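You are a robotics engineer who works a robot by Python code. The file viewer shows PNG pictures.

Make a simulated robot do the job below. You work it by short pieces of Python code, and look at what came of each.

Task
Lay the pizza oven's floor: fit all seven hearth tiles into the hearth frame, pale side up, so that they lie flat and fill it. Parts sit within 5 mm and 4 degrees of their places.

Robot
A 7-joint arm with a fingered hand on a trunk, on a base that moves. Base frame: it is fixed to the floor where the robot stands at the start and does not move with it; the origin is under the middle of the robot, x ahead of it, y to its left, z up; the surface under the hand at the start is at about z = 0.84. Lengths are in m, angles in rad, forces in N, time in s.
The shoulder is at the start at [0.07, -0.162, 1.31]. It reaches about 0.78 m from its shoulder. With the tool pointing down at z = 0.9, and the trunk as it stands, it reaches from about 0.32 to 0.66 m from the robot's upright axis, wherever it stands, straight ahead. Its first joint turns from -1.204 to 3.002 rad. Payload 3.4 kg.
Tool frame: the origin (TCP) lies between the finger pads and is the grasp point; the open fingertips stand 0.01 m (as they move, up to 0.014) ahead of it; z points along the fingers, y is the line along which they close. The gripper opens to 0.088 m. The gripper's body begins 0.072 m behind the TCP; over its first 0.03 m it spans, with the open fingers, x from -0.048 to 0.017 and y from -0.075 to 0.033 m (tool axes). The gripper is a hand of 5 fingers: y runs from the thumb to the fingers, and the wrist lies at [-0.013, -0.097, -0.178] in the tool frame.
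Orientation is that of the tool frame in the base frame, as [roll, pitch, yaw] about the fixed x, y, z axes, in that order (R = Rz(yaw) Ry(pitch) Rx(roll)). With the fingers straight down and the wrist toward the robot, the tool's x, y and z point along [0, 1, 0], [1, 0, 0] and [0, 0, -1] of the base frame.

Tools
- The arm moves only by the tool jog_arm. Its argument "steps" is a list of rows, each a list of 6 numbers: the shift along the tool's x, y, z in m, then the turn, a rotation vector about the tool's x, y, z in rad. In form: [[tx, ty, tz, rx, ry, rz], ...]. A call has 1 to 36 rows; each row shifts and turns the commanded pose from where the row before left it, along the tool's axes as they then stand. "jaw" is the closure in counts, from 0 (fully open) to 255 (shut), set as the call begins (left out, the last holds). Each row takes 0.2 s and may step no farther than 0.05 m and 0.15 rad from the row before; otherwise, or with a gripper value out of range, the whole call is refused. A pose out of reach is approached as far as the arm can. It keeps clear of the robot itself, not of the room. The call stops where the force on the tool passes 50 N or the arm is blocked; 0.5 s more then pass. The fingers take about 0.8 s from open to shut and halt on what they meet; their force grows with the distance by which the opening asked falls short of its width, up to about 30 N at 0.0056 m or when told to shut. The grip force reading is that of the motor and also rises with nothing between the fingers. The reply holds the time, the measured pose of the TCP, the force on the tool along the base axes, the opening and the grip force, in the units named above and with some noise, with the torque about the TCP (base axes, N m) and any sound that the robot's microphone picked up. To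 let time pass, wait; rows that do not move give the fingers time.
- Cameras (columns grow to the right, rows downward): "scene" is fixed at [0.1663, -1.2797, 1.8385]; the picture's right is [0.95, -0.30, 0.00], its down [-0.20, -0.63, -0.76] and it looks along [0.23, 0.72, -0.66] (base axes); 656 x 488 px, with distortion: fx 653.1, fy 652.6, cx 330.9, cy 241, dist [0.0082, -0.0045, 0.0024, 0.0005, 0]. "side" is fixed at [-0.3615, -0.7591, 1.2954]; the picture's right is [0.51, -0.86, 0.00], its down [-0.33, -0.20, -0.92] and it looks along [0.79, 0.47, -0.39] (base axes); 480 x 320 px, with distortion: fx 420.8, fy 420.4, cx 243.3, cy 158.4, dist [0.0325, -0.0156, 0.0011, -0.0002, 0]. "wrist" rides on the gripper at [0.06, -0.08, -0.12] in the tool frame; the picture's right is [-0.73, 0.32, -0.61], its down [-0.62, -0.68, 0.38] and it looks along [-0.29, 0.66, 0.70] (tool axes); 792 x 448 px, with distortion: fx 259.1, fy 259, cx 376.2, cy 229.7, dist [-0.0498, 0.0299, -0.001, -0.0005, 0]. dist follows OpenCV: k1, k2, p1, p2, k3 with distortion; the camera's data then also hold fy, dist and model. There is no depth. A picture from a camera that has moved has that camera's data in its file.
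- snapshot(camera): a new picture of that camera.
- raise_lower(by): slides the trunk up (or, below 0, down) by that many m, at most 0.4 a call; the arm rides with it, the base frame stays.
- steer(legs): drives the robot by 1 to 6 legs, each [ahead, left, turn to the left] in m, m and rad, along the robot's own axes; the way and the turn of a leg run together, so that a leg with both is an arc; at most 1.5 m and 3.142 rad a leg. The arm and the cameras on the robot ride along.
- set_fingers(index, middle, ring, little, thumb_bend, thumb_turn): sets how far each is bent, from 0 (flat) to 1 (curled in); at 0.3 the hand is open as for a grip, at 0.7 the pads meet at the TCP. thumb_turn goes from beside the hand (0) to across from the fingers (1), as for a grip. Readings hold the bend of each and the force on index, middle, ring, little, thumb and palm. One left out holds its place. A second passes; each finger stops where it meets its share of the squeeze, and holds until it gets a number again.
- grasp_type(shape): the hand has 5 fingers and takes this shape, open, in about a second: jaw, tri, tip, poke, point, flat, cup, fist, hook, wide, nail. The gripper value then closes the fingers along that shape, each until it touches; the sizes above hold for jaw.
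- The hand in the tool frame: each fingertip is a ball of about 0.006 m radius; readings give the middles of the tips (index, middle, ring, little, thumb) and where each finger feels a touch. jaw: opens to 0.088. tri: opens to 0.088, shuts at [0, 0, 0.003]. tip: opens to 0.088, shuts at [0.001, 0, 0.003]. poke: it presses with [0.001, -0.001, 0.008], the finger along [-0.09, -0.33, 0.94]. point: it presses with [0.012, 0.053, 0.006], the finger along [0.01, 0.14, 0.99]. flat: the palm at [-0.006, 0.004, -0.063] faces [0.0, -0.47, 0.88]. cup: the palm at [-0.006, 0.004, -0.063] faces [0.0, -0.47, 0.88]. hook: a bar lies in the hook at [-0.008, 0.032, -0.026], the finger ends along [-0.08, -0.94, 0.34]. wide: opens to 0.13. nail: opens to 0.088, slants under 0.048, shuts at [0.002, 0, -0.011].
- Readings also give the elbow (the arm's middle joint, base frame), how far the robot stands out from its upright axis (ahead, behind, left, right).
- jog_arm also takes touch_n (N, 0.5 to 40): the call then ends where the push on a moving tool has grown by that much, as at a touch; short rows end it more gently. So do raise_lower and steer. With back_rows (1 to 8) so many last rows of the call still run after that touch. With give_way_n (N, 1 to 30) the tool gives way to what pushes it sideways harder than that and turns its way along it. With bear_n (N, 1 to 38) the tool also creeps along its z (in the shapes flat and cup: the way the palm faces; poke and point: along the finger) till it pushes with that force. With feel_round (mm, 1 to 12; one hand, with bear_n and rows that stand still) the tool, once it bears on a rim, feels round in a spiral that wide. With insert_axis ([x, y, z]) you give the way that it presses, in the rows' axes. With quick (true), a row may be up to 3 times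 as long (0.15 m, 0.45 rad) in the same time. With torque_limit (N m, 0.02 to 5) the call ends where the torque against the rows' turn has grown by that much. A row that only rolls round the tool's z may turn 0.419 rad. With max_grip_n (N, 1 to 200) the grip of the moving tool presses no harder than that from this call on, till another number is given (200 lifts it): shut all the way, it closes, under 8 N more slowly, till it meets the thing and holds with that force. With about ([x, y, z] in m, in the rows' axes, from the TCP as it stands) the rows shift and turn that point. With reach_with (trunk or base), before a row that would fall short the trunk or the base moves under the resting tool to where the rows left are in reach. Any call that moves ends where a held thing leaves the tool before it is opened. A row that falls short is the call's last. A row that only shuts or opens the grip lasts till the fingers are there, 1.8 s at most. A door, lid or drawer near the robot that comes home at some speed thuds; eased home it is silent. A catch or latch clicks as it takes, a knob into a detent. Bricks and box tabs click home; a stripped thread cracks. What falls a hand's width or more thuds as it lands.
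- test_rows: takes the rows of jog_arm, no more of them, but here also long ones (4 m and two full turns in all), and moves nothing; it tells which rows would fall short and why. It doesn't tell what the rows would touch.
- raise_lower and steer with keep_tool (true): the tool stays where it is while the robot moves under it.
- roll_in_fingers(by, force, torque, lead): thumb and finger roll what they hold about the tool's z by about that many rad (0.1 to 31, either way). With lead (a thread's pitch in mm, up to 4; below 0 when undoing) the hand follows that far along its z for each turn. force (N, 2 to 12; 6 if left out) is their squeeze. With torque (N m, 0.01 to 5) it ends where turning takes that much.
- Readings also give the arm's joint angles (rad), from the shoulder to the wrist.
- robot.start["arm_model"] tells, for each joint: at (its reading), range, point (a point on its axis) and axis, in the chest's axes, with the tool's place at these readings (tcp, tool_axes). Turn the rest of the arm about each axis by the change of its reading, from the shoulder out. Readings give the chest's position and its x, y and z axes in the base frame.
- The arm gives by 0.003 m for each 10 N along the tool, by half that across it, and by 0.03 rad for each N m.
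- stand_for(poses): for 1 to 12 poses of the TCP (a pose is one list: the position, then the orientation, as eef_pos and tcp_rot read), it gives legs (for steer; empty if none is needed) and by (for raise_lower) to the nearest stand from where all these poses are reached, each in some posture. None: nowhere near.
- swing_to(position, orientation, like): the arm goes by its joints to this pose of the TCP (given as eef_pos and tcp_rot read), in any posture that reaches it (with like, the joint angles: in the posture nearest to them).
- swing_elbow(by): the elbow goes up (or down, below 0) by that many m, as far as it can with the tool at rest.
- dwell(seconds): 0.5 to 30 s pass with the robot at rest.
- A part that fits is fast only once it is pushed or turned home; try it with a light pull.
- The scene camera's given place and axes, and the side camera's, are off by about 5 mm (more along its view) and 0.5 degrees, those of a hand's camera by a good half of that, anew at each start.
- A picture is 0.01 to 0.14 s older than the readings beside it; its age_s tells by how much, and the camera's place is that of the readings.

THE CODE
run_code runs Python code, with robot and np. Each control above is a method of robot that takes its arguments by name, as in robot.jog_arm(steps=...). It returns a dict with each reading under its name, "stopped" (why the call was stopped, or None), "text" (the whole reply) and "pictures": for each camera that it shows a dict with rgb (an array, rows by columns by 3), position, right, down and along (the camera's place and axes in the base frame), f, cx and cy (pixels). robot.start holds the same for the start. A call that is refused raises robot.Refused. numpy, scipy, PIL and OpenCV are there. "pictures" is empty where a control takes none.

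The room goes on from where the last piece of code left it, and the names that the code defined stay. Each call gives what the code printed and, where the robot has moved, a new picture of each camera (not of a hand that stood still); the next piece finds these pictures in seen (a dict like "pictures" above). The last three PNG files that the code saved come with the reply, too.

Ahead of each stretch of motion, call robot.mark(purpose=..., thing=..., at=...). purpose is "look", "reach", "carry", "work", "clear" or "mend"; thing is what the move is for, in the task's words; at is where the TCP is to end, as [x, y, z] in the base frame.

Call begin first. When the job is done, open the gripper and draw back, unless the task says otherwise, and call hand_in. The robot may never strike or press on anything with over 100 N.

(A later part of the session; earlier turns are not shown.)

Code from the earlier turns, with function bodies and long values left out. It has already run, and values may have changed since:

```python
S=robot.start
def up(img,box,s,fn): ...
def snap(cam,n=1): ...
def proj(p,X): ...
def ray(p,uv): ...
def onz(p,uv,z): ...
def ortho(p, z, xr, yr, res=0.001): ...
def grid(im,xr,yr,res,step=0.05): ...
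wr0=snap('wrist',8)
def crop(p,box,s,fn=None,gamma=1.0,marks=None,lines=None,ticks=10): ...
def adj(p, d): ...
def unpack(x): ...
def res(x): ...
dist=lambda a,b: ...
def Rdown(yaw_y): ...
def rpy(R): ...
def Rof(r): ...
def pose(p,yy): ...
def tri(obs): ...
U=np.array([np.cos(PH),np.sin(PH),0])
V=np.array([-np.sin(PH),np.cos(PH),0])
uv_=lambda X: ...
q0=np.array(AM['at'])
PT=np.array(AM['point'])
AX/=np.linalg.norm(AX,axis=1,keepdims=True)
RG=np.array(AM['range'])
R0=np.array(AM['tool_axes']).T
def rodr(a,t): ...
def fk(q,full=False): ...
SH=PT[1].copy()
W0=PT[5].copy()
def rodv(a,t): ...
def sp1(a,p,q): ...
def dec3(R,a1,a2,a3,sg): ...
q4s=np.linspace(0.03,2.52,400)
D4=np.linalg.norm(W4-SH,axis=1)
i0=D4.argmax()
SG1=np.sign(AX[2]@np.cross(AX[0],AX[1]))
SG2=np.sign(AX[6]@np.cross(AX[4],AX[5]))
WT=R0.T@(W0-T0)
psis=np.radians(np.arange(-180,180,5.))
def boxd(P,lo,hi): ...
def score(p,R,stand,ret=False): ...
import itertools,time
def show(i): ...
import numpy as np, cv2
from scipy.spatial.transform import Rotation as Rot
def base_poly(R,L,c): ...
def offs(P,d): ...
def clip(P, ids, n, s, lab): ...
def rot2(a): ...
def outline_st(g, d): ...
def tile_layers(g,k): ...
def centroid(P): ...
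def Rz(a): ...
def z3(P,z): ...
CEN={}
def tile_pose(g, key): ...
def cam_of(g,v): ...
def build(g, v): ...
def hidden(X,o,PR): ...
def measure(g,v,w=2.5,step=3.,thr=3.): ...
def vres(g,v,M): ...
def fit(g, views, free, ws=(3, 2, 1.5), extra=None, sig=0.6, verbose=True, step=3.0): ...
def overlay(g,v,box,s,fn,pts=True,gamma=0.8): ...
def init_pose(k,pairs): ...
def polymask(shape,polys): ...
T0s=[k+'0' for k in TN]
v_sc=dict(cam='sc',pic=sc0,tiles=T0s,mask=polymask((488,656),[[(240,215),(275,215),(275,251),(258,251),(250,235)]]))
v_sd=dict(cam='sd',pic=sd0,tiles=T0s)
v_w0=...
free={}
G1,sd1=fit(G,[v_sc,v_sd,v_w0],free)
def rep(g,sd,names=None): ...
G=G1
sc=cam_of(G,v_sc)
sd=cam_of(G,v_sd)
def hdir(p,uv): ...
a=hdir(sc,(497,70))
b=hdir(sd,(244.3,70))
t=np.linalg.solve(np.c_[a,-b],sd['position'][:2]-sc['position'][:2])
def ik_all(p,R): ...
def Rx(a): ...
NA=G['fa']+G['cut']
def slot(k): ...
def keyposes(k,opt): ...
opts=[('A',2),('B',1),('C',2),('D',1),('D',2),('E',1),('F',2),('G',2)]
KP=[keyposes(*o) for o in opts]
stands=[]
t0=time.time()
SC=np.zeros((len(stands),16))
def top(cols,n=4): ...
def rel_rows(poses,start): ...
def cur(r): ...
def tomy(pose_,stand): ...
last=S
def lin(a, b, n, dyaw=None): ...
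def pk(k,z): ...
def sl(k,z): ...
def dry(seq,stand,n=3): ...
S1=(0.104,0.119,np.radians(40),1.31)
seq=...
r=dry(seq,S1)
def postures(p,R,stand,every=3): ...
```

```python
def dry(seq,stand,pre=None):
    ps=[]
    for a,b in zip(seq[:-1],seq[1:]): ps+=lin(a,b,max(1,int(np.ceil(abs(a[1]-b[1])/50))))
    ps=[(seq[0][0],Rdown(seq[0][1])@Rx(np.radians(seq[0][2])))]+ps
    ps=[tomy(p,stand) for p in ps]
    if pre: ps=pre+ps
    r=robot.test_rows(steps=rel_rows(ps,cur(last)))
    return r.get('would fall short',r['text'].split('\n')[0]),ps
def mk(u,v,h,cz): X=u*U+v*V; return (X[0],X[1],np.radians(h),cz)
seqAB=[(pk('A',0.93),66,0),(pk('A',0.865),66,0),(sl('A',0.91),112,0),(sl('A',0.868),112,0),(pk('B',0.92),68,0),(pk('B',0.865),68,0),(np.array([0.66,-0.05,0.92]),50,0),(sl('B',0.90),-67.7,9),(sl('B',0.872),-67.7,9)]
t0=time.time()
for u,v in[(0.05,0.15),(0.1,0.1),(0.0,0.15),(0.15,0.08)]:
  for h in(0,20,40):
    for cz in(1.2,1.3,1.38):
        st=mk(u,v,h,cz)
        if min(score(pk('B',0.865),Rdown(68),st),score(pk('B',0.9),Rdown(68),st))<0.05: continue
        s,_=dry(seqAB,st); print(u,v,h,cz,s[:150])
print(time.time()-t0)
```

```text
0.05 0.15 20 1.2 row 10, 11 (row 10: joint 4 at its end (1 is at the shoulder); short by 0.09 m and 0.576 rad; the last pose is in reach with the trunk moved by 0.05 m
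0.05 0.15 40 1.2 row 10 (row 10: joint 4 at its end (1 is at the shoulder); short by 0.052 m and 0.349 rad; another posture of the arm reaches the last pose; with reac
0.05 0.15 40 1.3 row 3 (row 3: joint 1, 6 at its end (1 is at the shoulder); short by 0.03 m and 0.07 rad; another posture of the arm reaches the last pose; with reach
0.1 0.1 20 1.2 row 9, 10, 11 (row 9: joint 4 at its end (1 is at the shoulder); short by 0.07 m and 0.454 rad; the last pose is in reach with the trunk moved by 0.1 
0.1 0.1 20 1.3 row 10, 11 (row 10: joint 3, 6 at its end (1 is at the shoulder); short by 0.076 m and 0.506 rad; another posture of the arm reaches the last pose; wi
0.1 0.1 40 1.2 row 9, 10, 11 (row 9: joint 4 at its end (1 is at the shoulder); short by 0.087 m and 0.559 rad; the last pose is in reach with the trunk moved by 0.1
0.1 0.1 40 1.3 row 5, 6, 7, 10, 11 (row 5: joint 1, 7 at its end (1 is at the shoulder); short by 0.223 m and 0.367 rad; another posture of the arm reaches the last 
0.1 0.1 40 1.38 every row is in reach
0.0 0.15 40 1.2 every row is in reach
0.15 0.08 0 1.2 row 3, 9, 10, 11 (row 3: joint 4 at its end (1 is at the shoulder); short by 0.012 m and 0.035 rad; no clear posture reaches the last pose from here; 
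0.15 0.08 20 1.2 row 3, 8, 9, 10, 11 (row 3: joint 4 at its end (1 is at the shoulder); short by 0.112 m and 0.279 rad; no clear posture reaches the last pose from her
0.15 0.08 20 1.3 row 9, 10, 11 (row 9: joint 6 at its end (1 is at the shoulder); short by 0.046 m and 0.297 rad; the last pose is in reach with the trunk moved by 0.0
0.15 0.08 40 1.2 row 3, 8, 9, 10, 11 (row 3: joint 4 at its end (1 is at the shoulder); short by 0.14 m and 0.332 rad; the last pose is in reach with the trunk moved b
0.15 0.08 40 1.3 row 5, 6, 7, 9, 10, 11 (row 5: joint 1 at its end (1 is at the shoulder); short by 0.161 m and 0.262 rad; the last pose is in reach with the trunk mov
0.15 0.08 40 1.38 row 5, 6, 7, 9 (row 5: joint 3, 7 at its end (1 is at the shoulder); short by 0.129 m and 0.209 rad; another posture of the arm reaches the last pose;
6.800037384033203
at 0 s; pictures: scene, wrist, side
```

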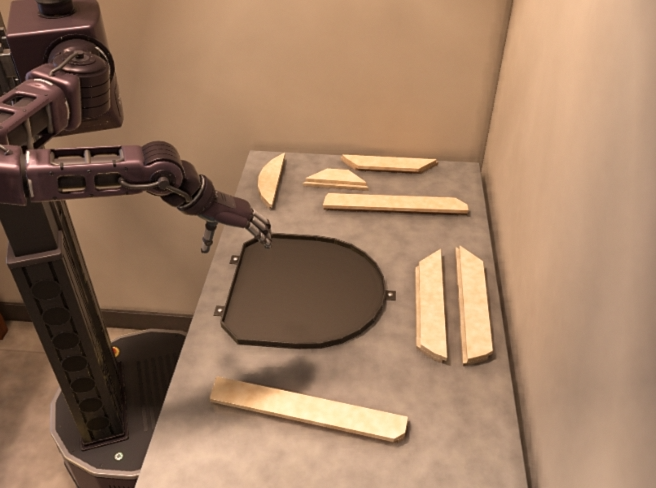

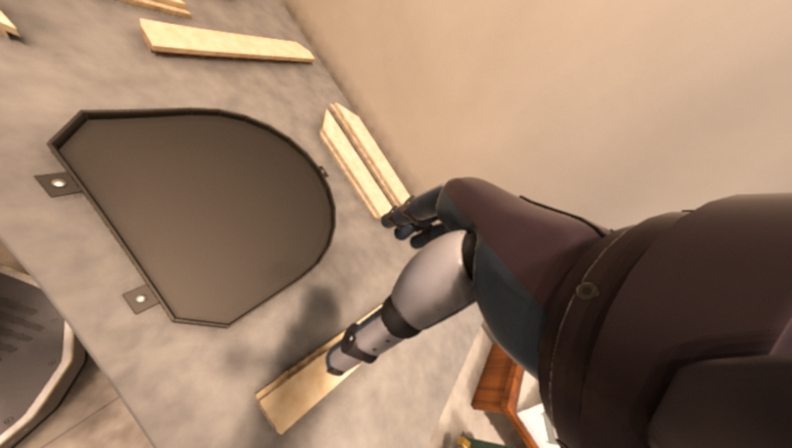

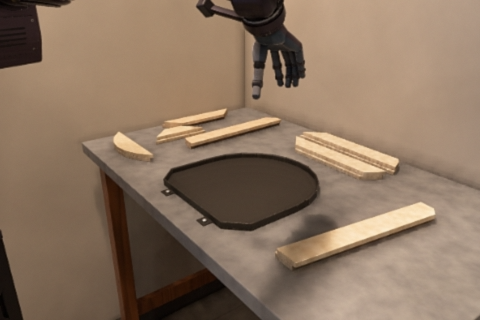

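```python
def nat(p,R,stand,ret=False):
    x,y,h,cz=stand; Rb=Rz(h); o=np.array([x,y,cz]); pc=Rb.T@(p-o); Rc=Rb.T@R
    r=ik_all(pc,Rc)
    if r is None: return -1
    Q,E,W=r
    m=np.minimum(Q-RG[:,0],RG[:,1]-Q); m[:,3]=np.minimum(m[:,3],Q[:,3]-0.35); m=m.min(1)
    m=np.minimum(m,(1.55-Q[:,1])*1.5); m=np.minimum(m,Q[:,0]+0.7)
    t=np.linspace(0,1,5)[:,None,None]; seg=np.concatenate([E+(W-E)*t,np.broadcast_to(W+(pc-W)*t,(5,len(E),3)),SH+(E-SH)*t[2:]])
    c=np.minimum(boxd(seg,[-0.1,-0.09,-0.15],[0.115,0.09,0.15]),boxd(seg,[-0.2,-0.1,-1],[-0.06,0.1,0.1])).min(0)
    m=np.minimum(m,(c-0.06)*8); m=np.minimum(m,(E[:,2]+cz-0.98)*6)
    i=m.argmax()
    return (m[i],Q[i],Rb@E[i]+o) if ret else m[i]
stands=[mk(u,v,h,cz) for u in np.arange(-0.15,0.29,0.05) for v in np.arange(-0.3,0.16,0.05) for h in(-40,-22.7,-5,10,25) for cz in(1.24,1.31,1.37) if np.hypot(max(0.30-u,0),0.33-v)>0.29]
t0=time.time(); SC=np.zeros((len(stands),16))
for i,st in enumerate(stands):
    for j,kp in enumerate(KP):
        for m in(0,1):
            s=nat(*kp[2*m],st)
            if s>0: s=min(s,nat(*kp[2*m+1],st))
            SC[i,2*j+m]=s
print(time.time()-t0)
lab=[o[0]+str(o[1])+w for o in opts for w in('p','s')]; print(lab)
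for c in [[0,1],[0,1,2],[2],[3],[2,3],[4,5],[4,5,6],[6],[7],[8,9],[4,5,8,9],[7,10,11],[10,11],[12,13],[13,14],[14],[15],[14,15]]: print([lab[i] for i in c],end=''); top(c,3)
```

```text
0.11 -1.    0.32 -1.   -1.    0.05 -1.  ]
uv [0.1 0.1] xy [0.131 0.054] h -5 z 1.37 [ 0.54  0.63 -1.   -0.02 -1.    0.39 -1.    0.23  0.31  0.22 -1.    0.37 -1.   -1.   -0.01 -1.  ]
['A2p', 'A2s', 'B1p']-- [0, 1, 2]
uv [0.2  0.05] xy [ 0.204 -0.031] h 25 z 1.37 [ 0.65  0.29  0.55 -0.14  0.41 -0.08 -1.   -0.    0.05 -0.2   0.78  0.03 -0.01 -0.1  -0.05  0.01]
uv [ 0.25 -0.  ] xy [ 0.231 -0.096] h 25 z 1.37 [ 0.68  0.21  0.55 -0.14  0.29  0.22 -1.   -0.13  0.01 -0.07  0.87 -0.    0.02 -0.17 -0.11 -0.16]
uv [ 0.2 -0. ] xy [ 0.185 -0.077] h 25 z 1.37 [ 0.78  0.27  0.17 -0.09  0.53  0.12 -1.   -0.01 -0.04 -0.06  0.87  0.02  0.1  -0.02 -0.08  0.05]
['B1p']-- [2]
uv [0.2  0.05] xy [ 0.204 -0.031] h 25 z 1.31 [ 0.46  0.05  0.84 -0.25  0.03 -0.27 -1.   -0.03 -0.23 -0.2   0.67 -0.06 -0.06 -0.25 -0.01 -0.08]
uv [0.15 0.05] xy [ 0.158 -0.012] h 25 z 1.24 [ 0.44 -0.22  0.81 -1.   -0.1  -0.4  -1.   -1.   -0.33 -0.41  0.54 -0.45 -0.26 -0.25  0.05 -0.11]
uv [0.2  0.05] xy [ 0.204 -0.031] h 25 z 1.24 [ 0.3  -1.    0.81 -1.   -0.12 -0.4  -1.   -1.   -0.31 -0.43  0.51 -0.34 -0.37 -0.35 -0.03 -0.25]
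['B1s']-- [3]
uv [-0.15  0.15] xy [-0.08   0.196] h 10 z 1.37 [-1.   -1.   -1.    0.51 -1.   -1.   -1.    0.37 -1.   -1.   -1.   -1.   -1.   -1.    0.31 -1.  ]
uv [-0.15  0.15] xy [-0.08   0.196] h -5 z 1.37 [-1.   -1.   -1.    0.47 -1.   -1.   -1.    0.03 -1.   -1.   -1.   -1.   -1.   -1.    0.36 -1.  ]
uv [-0.15  0.1 ] xy [-0.1   0.15] h 10 z 1.37 [-1.   -1.   -1.    0.45 -1.   -1.   -1.    0.49 -1.   -1.   -1.   -1.   -1.   -1.    0.32 -1.  ]
['B1p', 'B1s']-- [2, 3]
uv [0.1 0.1] xy [0.131 0.054] h 25 z 1.31 [ 0.66 -0.08  0.4  -0.02 -1.   -0.12 -1.   -0.15 -0.08 -0.2   0.6  -0.22 -0.05 -1.   -0.09 -1.  ]
uv [0.15 0.05] xy [ 0.158 -0.012] h 25 z 1.37 [ 0.78  0.24  0.05 -0.04 -1.   -0.11 -1.   -0.01  0.   -0.15  0.69 -0.09  0.17  0.06 -0.07 -1.  ]
uv [ 0.25 -0.1 ] xy [ 0.192 -0.189] h 25 z 1.24 [ 0.62 -1.    0.48 -0.05  0.27 -1.   -0.12 -1.   -0.39 -0.12  0.79 -1.   -0.2  -0.31 -0.13 -0.33]
['C2p', 'C2s']-- [4, 5]
uv [ 0.25 -0.15] xy [ 0.173 -0.235] h -5 z 1.37 [-1.    0.46 -1.    0.    0.58  0.6  -0.11 -0.01  0.05  0.61 -1.   -0.    0.39  0.63 -1.    0.53]
uv [ 0.2 -0.1] xy [ 0.146 -0.169] h 10 z 1.37 [ 0.3   0.42 -1.    0.02  0.56  0.56 -0.42 -0.02 -0.03  0.59 -0.02 -0.02  0.55  0.46 -0.21  0.38]
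uv [ 0.2 -0.2] xy [ 0.107 -0.262] h 25 z 1.37 [-1.    0.51 -1.    0.1   0.63  0.56 -0.05  0.02  0.13  0.6  -1.    0.02  0.46  0.52 -1.    0.44]
['C2p', 'C2s', 'D1p']-- [4, 5, 6]
uv [ 0.25 -0.15] xy [ 0.173 -0.235] h -23 z 1.31 [-1.    0.34 -1.   -0.15  0.44  0.57  0.43  0.02 -0.04  0.58 -1.    0.02  0.38  0.52 -1.    0.44]
uv [ 0.25 -0.05] xy [ 0.211 -0.143] h -40 z 1.24 [-0.28  0.26 -1.   -0.26  0.38  0.44  0.42  0.03  0.    0.5  -1.   -0.02  0.49  0.34 -0.48  0.23]
uv [ 0.25 -0.1 ] xy [ 0.192 -0.189] h -23 z 1.31 [-0.34  0.41 -1.   -0.1   0.55  0.49  0.37 -0.01 -0.05  0.53 -1.   -0.01  0.41  0.48 -1.    0.39]
['D1p']-- [6]
uv [ 0.15 -0.3 ] xy [ 0.023 -0.335] h -23 z 1.37 [-1.   -0.22 -1.   -1.   -1.    0.03  0.86 -0.04 -0.1   0.14 -1.    0.03 -1.   -1.   -1.   -1.  ]
uv [ 0.15 -0.25] xy [ 0.042 -0.289] h -23 z 1.37 [-1.    0.04 -1.   -0.14 -1.    0.22  0.83  0.03 -0.07  0.3  -1.    0.11 -1.   -1.   -1.   -1.  ]
uv [ 0.1 -0.3] xy [-0.024 -0.315] h -23 z 1.37 [-1.   -1.   -1.   -1.   -1.   -1.    0.8  -0.04 -0.01 -1.   -1.    0.05 -1.   -1.   -1.   -1.  ]
['D1s']-- [7]
uv [-0.1   0.15] xy [-0.034  0.177] h -5 z 1.37 [-1.    0.14 -1.    0.39 -1.   -1.   -1.    0.6  -1.   -1.   -1.    0.12 -1.   -1.    0.24 -1.  ]
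uv [-0.15  0.05] xy [-0.119  0.104] h 10 z 1.37 [-1.   -1.   -1.    0.41 -1.   -1.   -1.    0.55 -1.   -1.   -1.   -0.09 -1.   -1.    0.33 -1.  ]
uv [-0.15 -0.05] xy [-0.158  0.012] h 25 z 1.37 [-1.    0.22 -1.    0.35 -1.   -1.   -1.    0.54 -1.   -1.   -1.    0.4  -1.   -1.    0.37 -1.  ]
['D2p', 'D2s']-- [8, 9]
uv [ 0.1 -0. ] xy [ 0.092 -0.039] h -5 z 1.37 [ 0.1   0.65 -1.   -0.04 -1.    0.49 -1.    0.1   0.32  0.37 -1.    0.2   0.15 -1.   -0.02 -1.  ]
uv [0.1  0.05] xy [0.112 0.008] h -5 z 1.37 [ 0.41  0.63 -1.   -0.03 -1.    0.44 -1.    0.17  0.44  0.32 -1.    0.25  0.01 -1.   -0.03 -1.  ]
uv [0.15 0.05] xy [ 0.158 -0.012] h -23 z 1.37 [ 0.11  0.6  -1.   -0.04 -1.    0.46 -1.    0.09  0.3   0.37 -1.    0.18  0.21 -1.   -0.13 -1.  ]
['C2p', 'C2s', 'D2p', 'D2s']-- [4, 5, 8, 9]
uv [ 0.2  -0.25] xy [ 0.088 -0.308] h 25 z 1.37 [-1.    0.65 -1.    0.13  0.5   0.64 -0.08  0.08  0.19  0.64 -1.    0.08  0.41  0.58 -1.    0.51]
uv [0.2  0.05] xy [ 0.204 -0.031] h -5 z 1.37 [ 0.45  0.36 -1.   -0.02  0.24  0.54 -1.   -0.02  0.19  0.48  0.5   0.09  0.74  0.25 -0.15  0.05]
uv [ 0.25 -0.2 ] xy [ 0.153 -0.281] h 25 z 1.37 [ 0.09  0.46 -1.    0.11  0.54  0.46  0.02  0.02  0.18  0.47  0.19 -0.02  0.31  0.46 -1.    0.39]
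['D1s', 'E1p', 'E1s']-- [7, 10, 11]
uv [0.15 0.05] xy [ 0.158 -0.012] h 10 z 1.37 [ 0.69  0.41 -1.   -0.02 -1.    0.4  -1.    0.06 -0.01  0.34  0.44  0.22  0.71  0.11 -0.03 -1.  ]
uv [ 0.15 -0.  ] xy [ 0.138 -0.058] h 25 z 1.37 [ 0.81  0.36 -1.   -0.03  0.16  0.12 -1.    0.04 -0.14  0.07  0.58  0.1   0.28  0.18 -0.02 -0.07]
uv [ 0.25 -0.25] xy [ 0.134 -0.327] h 25 z 1.31 [-1.    0.41 -1.    0.15  0.43  0.33 -0.09  0.07 -0.03  0.31  0.15  0.03  0.2   0.48 -1.    0.39]
['E1p', 'E1s']-- [10, 11]
uv [0.15 0.05] xy [ 0.158 -0.012] h 10 z 1.37 [ 0.69  0.41 -1.   -0.02 -1.    0.4  -1.    0.06 -0.01  0.34  0.44  0.22  0.71  0.11 -0.03 -1.  ]
uv [0.2  0.05] xy [ 0.204 -0.031] h 10 z 1.37 [ 0.68  0.3  -0.05 -0.07  0.49  0.27 -1.   -0.07 -0.07  0.19  0.79  0.11  0.5   0.26 -0.08  0.08]
uv [ 0.15 -0.  ] xy [ 0.138 -0.058] h 10 z 1.37 [ 0.58  0.41 -1.   -0.03 -1.    0.51 -1.   -0.05 -0.19  0.42  0.22  0.11  0.7   0.22 -0.02 -0.03]
['F2p', 'F2s']-- [12, 13]
uv [ 0.15 -0.25] xy [ 0.042 -0.289] h 25 z 1.37 [-1.    0.73 -1.    0.09 -1.    0.77 -0.1   0.1   0.15  0.72 -1.    0.02  0.55  0.53 -1.    0.41]
uv [ 0.15 -0.3 ] xy [ 0.023 -0.335] h 25 z 1.37 [-1.    0.68 -1.   -0.04 -1.    0.88 -0.09  0.04  0.17  0.78 -1.    0.01  0.53  0.55 -1.    0.44]
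uv [ 0.25 -0.05] xy [ 0.211 -0.143] h -5 z 1.37 [ 0.17  0.36 -1.   -0.09  0.7   0.5  -0.13 -0.06  0.03  0.58  0.36 -0.    0.5   0.54 -0.41  0.4 ]
['F2s', 'G2p']-- [13, 14]
uv [ 0.05 -0.15] xy [-0.012 -0.158] h 25 z 1.31 [-1.    0.57 -1.    0.02 -1.    0.46 -0.15  0.02 -0.2   0.37 -1.    0.12  0.57  0.15  0.17 -0.14]
uv [ 0.05 -0.15] xy [-0.012 -0.158] h 25 z 1.24 [ 0.35  0.41 -1.   -0.02 -1.    0.33 -0.24 -0.05 -0.28  0.25 -1.   -0.06  0.45  0.18  0.15  0.01]
uv [ 0.1 -0.1] xy [ 0.054 -0.131] h 25 z 1.37 [ 0.35  0.54 -1.    0.05 -1.    0.51  0.04 -0.   -0.07  0.45 -1.    0.09  0.66  0.22  0.12 -0.1 ]
['G2p']-- [14]
uv [-0.15 -0.05] xy [-0.158  0.012] h 25 z 1.37 [-1.    0.22 -1.    0.35 -1.   -1.   -1.    0.54 -1.   -1.   -1.    0.4  -1.   -1.    0.37 -1.  ]
uv [-0.15 -0.  ] xy [-0.138  0.058] h 10 z 1.37 [-1.   -1.   -1.    0.38 -1.   -1.   -1.    0.53 -1.   -1.   -1.    0.1  -1.   -1.    0.37 -1.  ]
uv [-0.15  0.15] xy [-0.08   0.196] h -5 z 1.37 [-1.   -1.   -1.    0.47 -1.   -1.   -1.    0.03 -1.   -1.   -1.   -1.   -1.   -1.    0.36 -1.  ]
['G2s']-- [15]
uv [ 0.25 -0.3 ] xy [ 0.115 -0.373] h 10 z 1.31 [-1.    0.44 -1.   -0.02  0.44  0.59 -0.22  0.12  0.02  0.53 -1.    0.1   0.26  0.65 -1.    0.71]
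uv [ 0.25 -0.3 ] xy [ 0.115 -0.373] h 10 z 1.37 [-1.    0.34 -1.   -0.05  0.34  0.61  0.1   0.12  0.07  0.73 -1.    0.09  0.33  0.8  -1.    0.66]
uv [ 0.25 -0.25] xy [ 0.134 -0.327] h 10 z 1.31 [-1.    0.52 -1.    0.02  0.44  0.46 -0.08  0.11 -0.03  0.43 -1.    0.06  0.25  0.58 -1.    0.64]
['G2p', 'G2s']-- [14, 15]
uv [ 0.1 -0.1] xy [ 0.054 -0.131] h 25 z 1.31 [ 0.7   0.34 -1.   -0.01  0.06  0.32 -0.09 -0.06 -0.11  0.13 -1.    0.03  0.54  0.21  0.1   0.1 ]
uv [ 0.1  -0.15] xy [ 0.034 -0.177] h 25 z 1.31 [ 0.33  0.42 -1.    0.06 -0.13  0.51 -0.23 -0.01 -0.08  0.43 -1.    0.02  0.51  0.26  0.09  0.19]
uv [ 0.1  -0.15] xy [ 0.034 -0.177] h 25 z 1.37 [-1.    0.61 -1.    0.1  -1.    0.6   0.08  0.01 -0.08  0.51 -1.    0.03  0.64  0.3   0.08  0.08]
at 0 s; pictures: none, as the robot has not moved
```

```python
def short(s):
    if s.startswith('every'): return 'OK'
    import re
    m=re.match(r'row ([\d, ]+)\(row \d+: (.*?)(\(1 is at the shoulder\))?; short by ([\d.]+) m and ([\d.]+)',s)
    return '%s|%s|%s'%(m.group(1).replace(' ',''),m.group(2).replace(' at its end','').replace('joint ','j'),m.group(4)) if m else s[:60]
seqAB=[(pk('A',0.93),66,0),(pk('A',0.865),66,0),(sl('A',0.91),112,0),(sl('A',0.865),112,0),(pk('B',0.92),68,0),(pk('B',0.865),68,0),(np.array([0.66,-0.05,0.92]),50,0),(sl('B',0.90),-67.7,9),(sl('B',0.872),-67.7,9)]
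for u,v in[(0.0,0.14),(0.05,0.14),(0.1,0.11),(0.1,0.05),(0.15,0.08),(0.15,0.02),(0.2,0.04),(0.2,-0.02)]:
  for h in(20,30,40,50,60):
    out=[]
    for cz in(1.25,1.3,1.34,1.38,1.42):
        st=mk(u,v,h,cz)
        if min(score(pk('B',0.865),Rdown(68),st),score(pk('B',0.9),Rdown(68),st))<0.1: out.append('-'); continue
        s,_=dry(seqAB,st); out.append(short(s))
    print(u,v,h,out)
```

```text
0.0 0.14 20 ['-', '-', '-', '-', '-']
0.0 0.14 30 ['-', '-', '-', '-', '-']
0.0 0.14 40 ['-', '-', '-', '-', '-']
0.0 0.14 50 ['-', '-', '-', '-', '-']
0.0 0.14 60 ['-', '-', '-', '-', '-']
0.05 0.14 20 ['OK', '-', '-', '-', '-']
0.05 0.14 30 ['OK', 'OK', '-', '-', '-']
0.05 0.14 40 ['OK', '3|j5 |0.264', '-', '-', '-']
0.05 0.14 50 ['OK', '5,6,7,10,11|j3, 5 |0.093', '10,11|j5 |0.075', '-', '-']
0.05 0.14 60 ['4,6|j2, 3 |0.019', '3,4,5,6,9,10,11|j2, 3 |0.028', '3,4,5,6,9,10,11|j2, 3 |0.101', '-', '-']
0.1 0.11 20 ['9,10,11|j4 |0.022', '10|j6 |0.069', '-', '-', '-']
0.1 0.11 30 ['9,10,11|j4 |0.037', '10,11|j3, 4, 6, 7 |0.022', 'OK', '-', '-']
0.1 0.11 40 ['9,10,11|j4 |0.032', '5,6,7,10,11|j1, 7 |0.222', "9,10,11|the arm would meet the robot's body|0.081", 'OK', '-']
0.1 0.11 50 ['6,9,10,11|j1 |0.018', '5,6,7,10,11|j1 |0.028', '7,9,10,11|j1 |0.038', "9|the arm would meet the robot's body|0.071", '-']
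0.1 0.11 60 ['OK', '11|j3, 5 |0.02', '10,11|j1, 5 |0.06', '10,11|j1, 5 |0.081', '-']
0.1 0.05 20 ['9,10,11|j3, 4, 6 |0.014', '-', '-', '-', '-']
0.1 0.05 30 ['9,10,11|j4 |0.032', '9,10,11|j6 |0.008', '-', '-', '-']
0.1 0.05 40 ['9,10,11|j4 |0.045', '8,9,10,11|j6, 7 |0.02', '10,11|j6, 7 |0.051', '-', '-']
0.1 0.05 50 ['9,10,11|j4 |0.043', '5,6,7,10,11|j1, 7 |0.221', '5,6,7,10,11|j1, 7 |0.292', '-', '-']
0.1 0.05 60 ['6,9,10,11|j1 |0.014', '5,6,7,9,10,11|j1 |0.017', '7,8,9,10,11|j1 |0.052', '-', '-']
0.15 0.08 20 ['9,10,11|j4 |0.083', '9,10,11|j6 |0.046', '9,10,11|j6 |0.034', '-', '-']
0.15 0.08 30 ['9,10,11|j4 |0.1', '8,9,10,11|j6, 7 |0.028', '9,10|j6 |0.029', '9|j6 |0.014', '-']
0.15 0.08 40 ['6,7,8,9,10,11|j1 |0.044', '5,6,7,9,10,11|j1 |0.173', '5,9|j3, 7 |0.14', '5,6,7,9|j3, 7 |0.129', '5,6,7|j3, 7 |0.152']
0.15 0.08 50 ['6,9,10,11|j1 |0.012', '5,8,9,10,11|j7 |0.117', '5,6,7,9,10,11|j3, 7 |0.164', '5,6,7,10|j3, 7 |0.13', "9|the arm would meet the robot's body|0.01"]
0.15 0.08 60 ['9,10,11|j4 |0.083', '6,9,10,11|j1 |0.028', '7,9,10,11|j1 |0.077', '10,11|j1, 5 |0.089', '10,11|j1, 5 |0.05']
0.15 0.02 20 ['9,10,11|j3, 4, 6 |0.053', '9,10,11|j3, 6 |0.043', '-', '-', '-']
0.15 0.02 30 ['3,9,10,11|j4 |0.024', '9,10,11|j6 |0.06', '9,10,11|j3, 6 |0.041', '-', '-']
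0.15 0.02 40 ['9,10,11|j4 |0.096', '9,10,11|j6 |0.056', '9,10,11|j6 |0.046', '9,10,11|j6 |0.032', '-']
0.15 0.02 50 ['4,9,10,11|j3 |0.018', '8,9,10,11|j6, 7 |0.028', '5,9,10,11|j3, 7 |0.13', '5,6,7,9,10|j3, 7 |0.141', '-']
0.15 0.02 60 ['6,9,10,11|j1 |0.008', '5,6,8,9,10,11|j7 |0.14', '5,6,9,10,11|j7 |0.153', "10|the arm would meet the robot's body|0.103", '-']
0.2 0.04 20 ['3,8,9,10,11|j4 |0.111', '9,10,11|j6 |0.091', '9,10,11|j6 |0.083', "10|the arm would meet the robot's body|0.025", '-']
0.2 0.04 30 ['3,8,9,10,11|j4 |0.139', '9,10,11|j4, 6 |0.093', '9,10,11|j6 |0.082', "10|the arm would meet the robot's body|0.009", 'OK']
0.2 0.04 40 ['3,8,9,10,11|j4 |0.152', '9,10,11|j4, 6 |0.09', '9,10,11|j6 |0.083', '9|j6 |0.069', 'OK']
0.2 0.04 50 ['3,8,9,10,11|j4 |0.151', '9,10,11|j4, 6 |0.093', '9,10,11|j6 |0.083', "10|the arm would meet the robot's body|0.004", 'OK']
0.2 0.04 60 ['8,9,10,11|j4 |0.046', '9,10,11|j4 |0.084', '9,10,11|j1, 6 |0.053', '10|j1, 6 |0.072', 'OK']
0.2 -0.02 20 ['3,9,10,11|j4 |0.074', '9,10,11|j3, 6 |0.065', '-', '-', '-']
0.2 -0.02 30 ['3,4,9,10,11|j4 |0.105', '9,10,11|j3, 6 |0.091', '9,10,11|j3, 6 |0.081', '-', '-']
0.2 -0.02 40 ['3,4,8,9,10,11|j4 |0.129', '9,10,11|j6 |0.104', '9,10,11|j6 |0.094', '9,10,11|j6 |0.082', '-']
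0.2 -0.02 50 ['3,4,8,9,10,11|j4 |0.14', '9,10,11|j4, 6 |0.095', '9,10,11|j6 |0.09', '9,10,11|j6 |0.081', '9,10,11|j6 |0.058']
0.2 -0.02 60 ['3,6,8,9,10,11|j4 |0.14', '9,10,11|j4, 6 |0.091', "9,10,11|the arm would meet the robot's body|0.005", '9,10,11|j6 |0.079', '9,10|j6 |0.059']
at 0 s; pictures: scene, wrist, side
```

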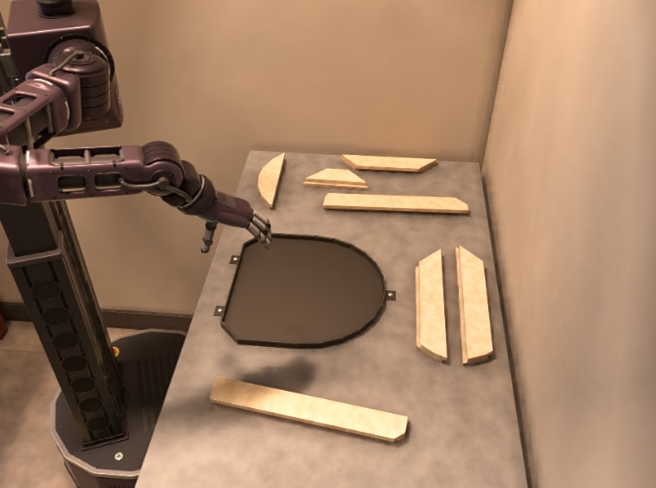

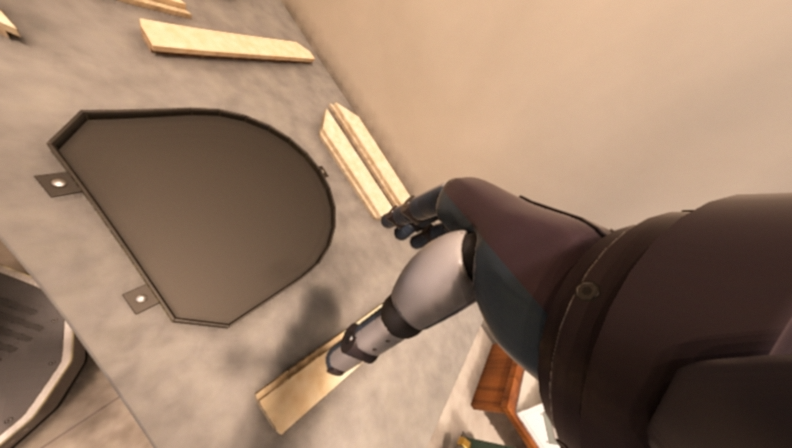

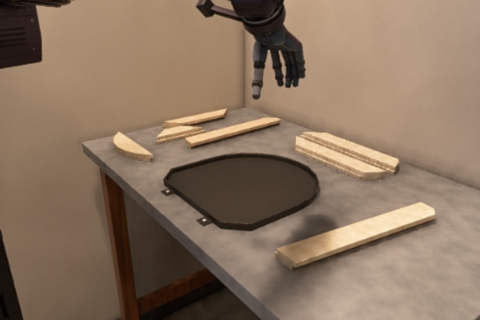

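```python
for u,v,h in[(0.06,0.135,30),(0.07,0.135,30),(0.07,0.135,33),(0.08,0.13,30),(0.06,0.135,27)]:
    st=mk(u,v,h,1.31); print(u,v,h,short(dry(seqAB,st)[0]),round(score(pk('B',0.865),Rdown(68),st),2))
def brief(r,keys=('stopped','time_s','eef_pos','tcp_rot','wrist_force','ft_torque','grip_width','grip_force','joint angles','elbow','robot x, y, heading','chest position')):
    print(' | '.join('%s %s'%(k,r.get(k)) for k in keys))
def leg_to(x,y,h):
    x0,y0,h0=last['robot x, y, heading']; d=rot2(-h0)@np.array([x-x0,y-y0]); th=h-h0
    Vm=np.eye(2) if abs(th)<1e-4 else np.array([[np.sin(th),-(1-np.cos(th))],[1-np.cos(th),np.sin(th)]])/th
    a=np.linalg.solve(Vm,d); return [float(a[0]),float(a[1]),float(th)]
st=mk(0.07,0.135,30,1.31); print(st,leg_to(*st[:3]))
robot.mark(purpose='reach',thing='first hearth tile (small corner piece)',at=[0.611,0.055,0.864])
last=robot.steer(legs=[leg_to(*st[:3])]); print(last['text'])
```

```text
0.06 0.135 30 11|j3, 7 |0.017 0.24
0.07 0.135 30 11|j3, 7 |0.025 0.37
0.07 0.135 33 8,9,10,11|j7 |0.094 0.42
0.08 0.13 30 8,9,10,11|j3, 7 |0.102 0.45
0.06 0.135 27 11|j3, 7 |0.01 0.14
(np.float64(0.11667498197572027), np.float64(0.09752921911389097), np.float64(0.5235987755982988), 1.31) [0.13988013123110163, 0.06230901716268938, 0.5245987755982988]
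time_s: 2.0
eef_pos: [0.5717, -0.1527, 1.1244]
tcp_rot: [3.141, -0.003, 2.097]
wrist_force: [-0.5, -0.6, 0.6]
ft_torque: [-0.02, -0.04, 0.01]
grip_width: 0.0872
grip_force: 0.2
shape: jaw
bend: [0.3, 0.3, 0.3, 0.3, 0.3, 0.97]
finger forces: [0.1, 0.1, 0.1, 0.0, 0.0, 0.0]
fingertips: [[0.0051, 0.0495, 0.0021], [-0.0089, 0.0501, 0.0031], [-0.023, 0.0499, -0.0005], [-0.0352, 0.0477, -0.0163], [0.0005, -0.0498, 0.0009]]
joint angles: [1.388, 2.203, -1.52, 2.222, 1.581, -0.782, 0.028]
elbow: [0.2605, -0.318, 1.3412]
trunk travel left (down, up): [-0.796, 0.144]
robot x, y, heading: [0.1136, 0.0964, 0.522]
stands out: [0.331, 0.261, 0.261, 0.507]
chest position: [0.1191, 0.0902, 1.3096]
chest axes: [[0.8649, 0.502, 0.0019], [-0.502, 0.8649, 0.0031], [-0.0001, -0.0037, 1.0]]
at 2 s; pictures: scene, wrist, side
```

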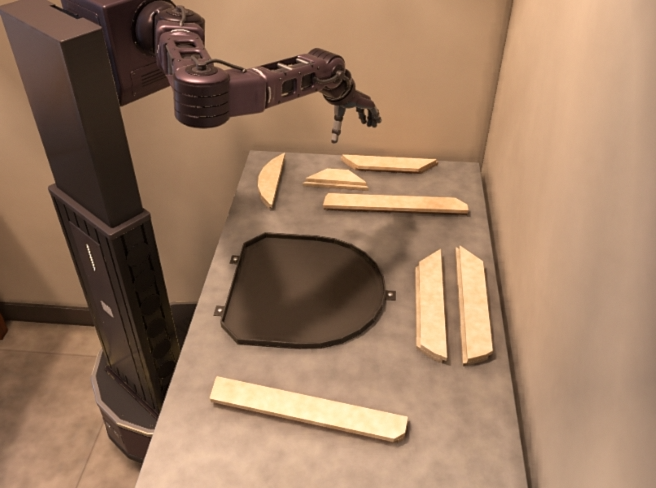

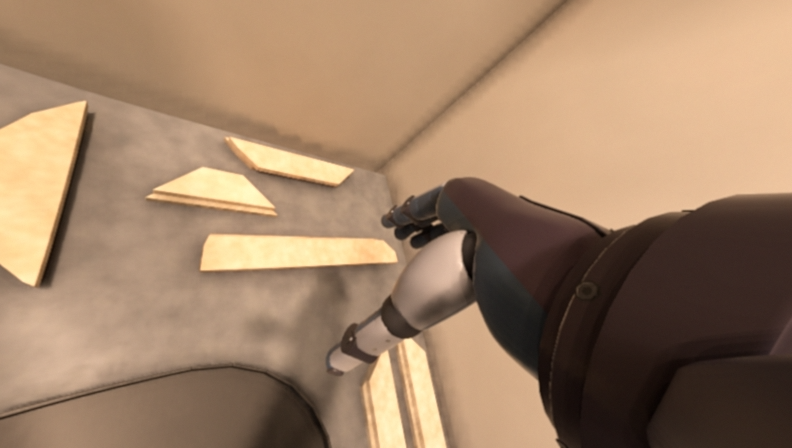

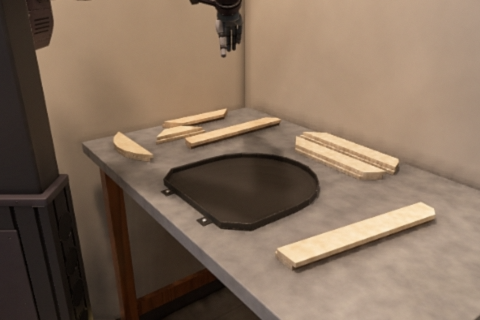

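```python
def snap(cam,n=4):
    ps=[robot.snapshot(camera=cam)['pictures'][cam] for i in range(n)]
    p=dict(ps[-1]); f=np.mean([q['rgb'].astype(np.float32) for q in ps],0); p['f32']=f; p['rgb']=np.clip(f,0,255).astype(np.uint8)
    p['spread']=(np.std([q['position'] for q in ps],0).round(5),np.std([q['along'] for q in ps],0).round(5))
    for k in('position','right','down','along'): p[k]=np.mean([q[k] for q in ps],0)
    return p
w1=snap('wrist',6); print(w1['spread'],w1['position'])
def cam_in_tool(p,r):
    P,R=cur(r); Rm=np.stack([p['right'],p['down'],p['along']],1); return R.T@(p['position']-P),R.T@Rm
print(cam_in_tool(wr0,S)); print(cam_in_tool(w1,last))
HM_open=v_w0['mask']
v_w1=dict(cam='wr',id='w1',pic=w1,tiles=T0s,mask=HM_open)
v_sc1=dict(cam='sc',pic=snap('scene',6),tiles=T0s)
def addview(v,sp=0.0004,sr=0.001):
    for i in range(6): free[v['id']+'_'+str(i)]=(0,sp if i<3 else sr)
addview(v_w0);addview(v_w1)
for n in list(free):
    if free[n][0] is None: free[n]=(G[n],free[n][1])
views=[v_sc1,v_sd,v_w0,v_w1]
G,sdv=fit(G,views,free,ws=(4,2,1.5)); rep(G,sdv)
overlay(G,v_w1,(0,80,480,448),3,'a.png')
```

```text
(array([0., 0., 0.]), array([0., 0., 0.])) [ 0.4722 -0.1413  1.2445]
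(array([ 0.05913663, -0.08147906, -0.11991131]), array([[-0.72575915, -0.62414469, -0.28943016],
       [ 0.32258471, -0.68041609,  0.6580492 ],
       [-0.6076406 ,  0.3841602 ,  0.69516376]]))
(array([ 0.06019213, -0.08024286, -0.11996754]), array([[-0.72595385, -0.62336693, -0.29024618],
       [ 0.32135663, -0.68068764,  0.65837871],
       [-0.60799025,  0.38472829,  0.6944227 ]]))
sc 601 mad 0.17; sd 520 mad 0.13; w0 613 mad 0.16; w1 604 mad 0.11; 
sc0 -0.0002(0.0022); sc1 -0.0013(0.0020); sc2 -0.0018(0.0031); sc3 0.0071(0.0011); sc4 0.0086(0.0014); sc5 -0.0057(0.0013); bias_sc 0.1262(0.0543); sd0 0.0025(0.0018); sd1 0.0024(0.0017); sd2 0.0033(0.0022); sd3 -0.0030(0.0009); sd4 0.0017(0.0016); sd5 0.0049(0.0009); bias_sd 0.1251(0.0439); wr0 -0.0004(0.0013); wr1 -0.0007(0.0011); wr2 -0.0015(0.0016); wr3 0.0036(0.0014); wr4 -0.0002(0.0013); wr5 0.0067(0.0014); bias_wr 0.3210(0.0736); A0x 0.6165(0.0017); A0y 0.0600(0.0016); A0n -1.9869(0.0030); B0x 0.7732(0.0021); B0y 0.0839(0.0018); B0n 1.1845(0.0034); C0x 0.7524(0.0021); C0y -0.4545(0.0018); C0n 2.7294(0.0027); D0x 0.3456(0.0016); D0y -0.6060(0.0018); D0n 1.0225(0.0019); E0x 0.7213(0.0019); E0y -0.0838(0.0018); E0n 1.2173(0.0022); F0x 0.6623(0.0020); F0y -0.4289(0.0017); F0n 2.7439(0.0023); G0x 0.4467(0.0017); G0y 0.1057(0.0015); G0n 2.7497(0.0056); fx 0.4331(0.0014); fy -0.3069(0.0013); R 0.1607(0.0004); L 0.1597(0.0006); c 0.0400(0.0004); zt 0.8379(0.0019); fa -0.3925(0.0021); cut -0.7873(0.0042); g 0.0006(0.0004); lap 0.0061(0.0002); T 0.0213(0.0003); tw 0.0046(0.0003); hr 0.0177(0.0005); hf 0.0047(0.0005); hl 0.0087(0.0005); bA -0.1462(0.0006); aB -0.1452(0.0007); bB -0.0954(0.0007); aC -0.0938(0.0009); bC -0.0442(0.0010); aD -0.0441(0.0011); bD 0.0054(0.0011); aE 0.0054(0.0011); bE 0.0559(0.0010); aF 0.0564(0.0007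); bF 0.1056(0.0008); aG 0.1078(0.0008); w0_0 -0.0001(0.0004); w0_1 0.0001(0.0004); w0_2 0.0002(0.0004); w0_3 0.0009(0.0008); w0_4 -0.0008(0.0009); w0_5 0.0011(0.0008); w1_0 0.0001(0.0004); w1_1 -0.0001(0.0004); w1_2 -0.0003(0.0004); w1_3 -0.0005(0.0009); w1_4 0.0008(0.0009); w1_5 -0.0005(0.0008)
at 2 s; pictures: a.png
```

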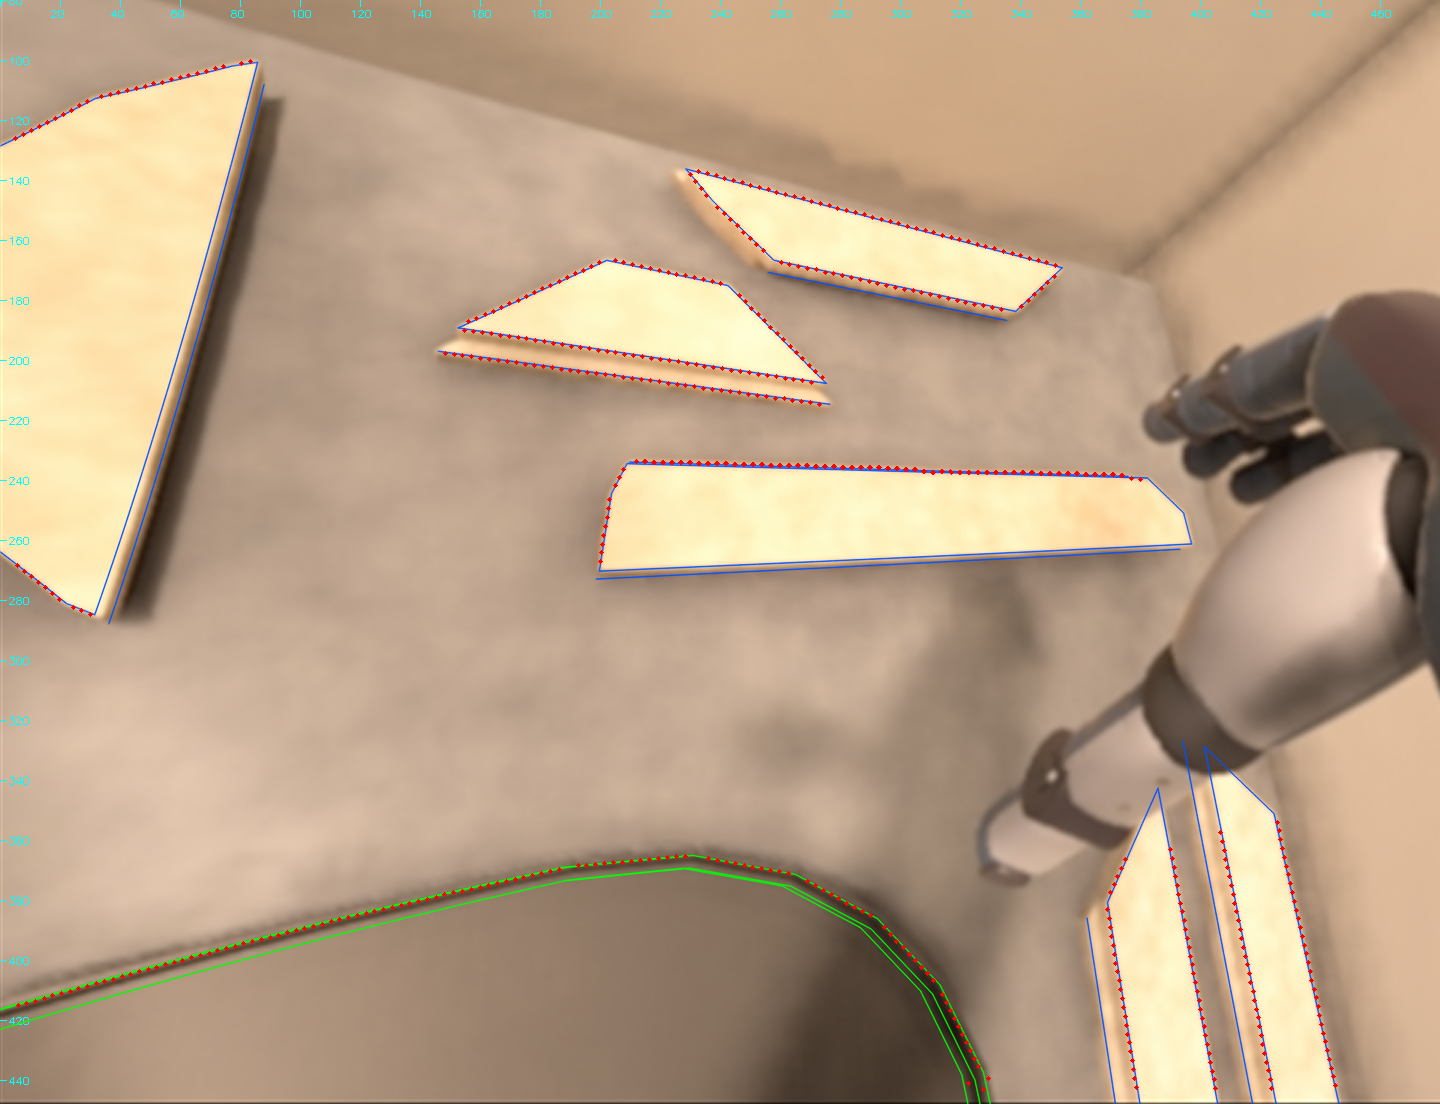

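```python
def to6(p,R,near=None):
    z=R[:,2]; ax=np.cross([0,0,-1.],z); s=np.linalg.norm(ax); rv=ax/s*np.arcsin(min(s,1)) if s>1e-9 else np.zeros(3)
    Rd=Rot.from_rotvec(-rv).as_matrix()@R; yaw=np.degrees(np.arctan2(Rd[1,1],Rd[0,1]))
    if near is not None: yaw=near+(yaw-near+180)%360-180
    l=Rd.T@rv; return np.r_[p,yaw,np.degrees(l[0]),np.degrees(l[1])]
def from6(w): return np.array(w[:3],float),Rdown(w[3])@Rot.from_rotvec(np.radians([w[4],w[5],0])).as_matrix()
from scipy.interpolate import BSpline
def curve(W,n=400):
    W=np.array(W,float); k=min(3,len(W)-1); kn=np.r_[np.zeros(k),np.linspace(0,1,len(W)-k+1),np.ones(k)]
    return BSpline(kn,W,k)(np.linspace(0,1,n))
def timed(C,vs=0.04,vr=0.135,ramp=3,end=None):
    d=np.diff(C,axis=0); ds=np.maximum(np.linalg.norm(d[:,:3],axis=1)/vs,np.radians(np.linalg.norm(d[:,3:],axis=1))/vr); s=np.r_[0,np.cumsum(ds)]; end=ramp if end is None else end
    for n in range(1,80):
        i=np.arange(n); sp=np.minimum(1,np.minimum((i+1)/(ramp+0.5),(n-i)/(end+0.5)))
        if sp.sum()>=s[-1]: break
    si=np.cumsum(sp)/sp.sum()*s[-1]
    return np.stack([np.interp(si,s,C[:,j]) for j in range(6)],1)
CAMP=np.array([0.06,-0.08,-0.12])
def here(near=None): return to6(*cur(last),near)
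def plan(W,start=None,**kw):
    w0=here() if start is None else start
    T=timed(curve([w0]+list(W)),**kw); return T,rel_rows([from6(w) for w in T],from6(w0))
def test(rows):
    r=robot.test_rows(steps=rows); return r.get('would fall short',r['text'].split('\n')[0])
LOG=[]
def go(rows,**kw):
    global last
    last=robot.jog_arm(steps=rows,**kw); LOG.append({k:v for k,v in last.items() if k!='pictures'}); brief(last); return last
jawfor=lambda w:int(round(255*(1-w/0.088)))
def grasp6(k,opt,z,key=None,dx=-0.003,near=None):
    key=key or k+'0'; (Pt,It),_=tile_layers(G,k); smid=(Pt[:,0].min()+Pt[:,0].max())/2-CEN[k][0]
    n=G[key+'n']; yaw=np.degrees(n)+(0 if opt==1 else 180); yaw=(yaw+180)%360-180
    if near is not None: yaw=near+(yaw-near+180)%360-180
    p=np.r_[np.array([G[key+'x'],G[key+'y']])+rot2(n)@[smid,0],z]-Rdown(yaw)[:,0]*dx
    return np.r_[p,yaw,0,0]
gA=grasp6('A',2,0.915); print(gA)
T,rows=plan([gA+[0,-0.03,0.08,-5,0,0],gA]); print(len(rows),test(rows))
go(rows,jaw=jawfor(0.066)); print(last['fingertips'])
```

```text
[ 0.61557809  0.0654357   0.915      66.16081473  0.          0.        ]
11 every row is in reach
stopped None | time_s 5.2 | eef_pos [0.6178, 0.0676, 0.9145] | tcp_rot [-3.138, 0.004, 2.73] | wrist_force [0.1, -1.0, 0.6] | ft_torque [0.02, 0.01, -0.01] | grip_width 0.0659 | grip_force 0.0 | joint angles [1.138, 1.274, -1.866, 1.829, 1.068, -0.297, 0.182] | elbow [0.4955, -0.2051, 1.2558] | robot x, y, heading [0.1137, 0.0965, 0.522] | chest position [0.1201, 0.0933, 1.3124]
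[[0.0051, 0.0379, 0.0046], [-0.0085, 0.0391, 0.0031], [-0.0227, 0.0391, -0.0004], [-0.036, 0.0404, -0.0119], [0.0, -0.0399, 0.0025]]
at 5 s; pictures: scene, wrist, side
```

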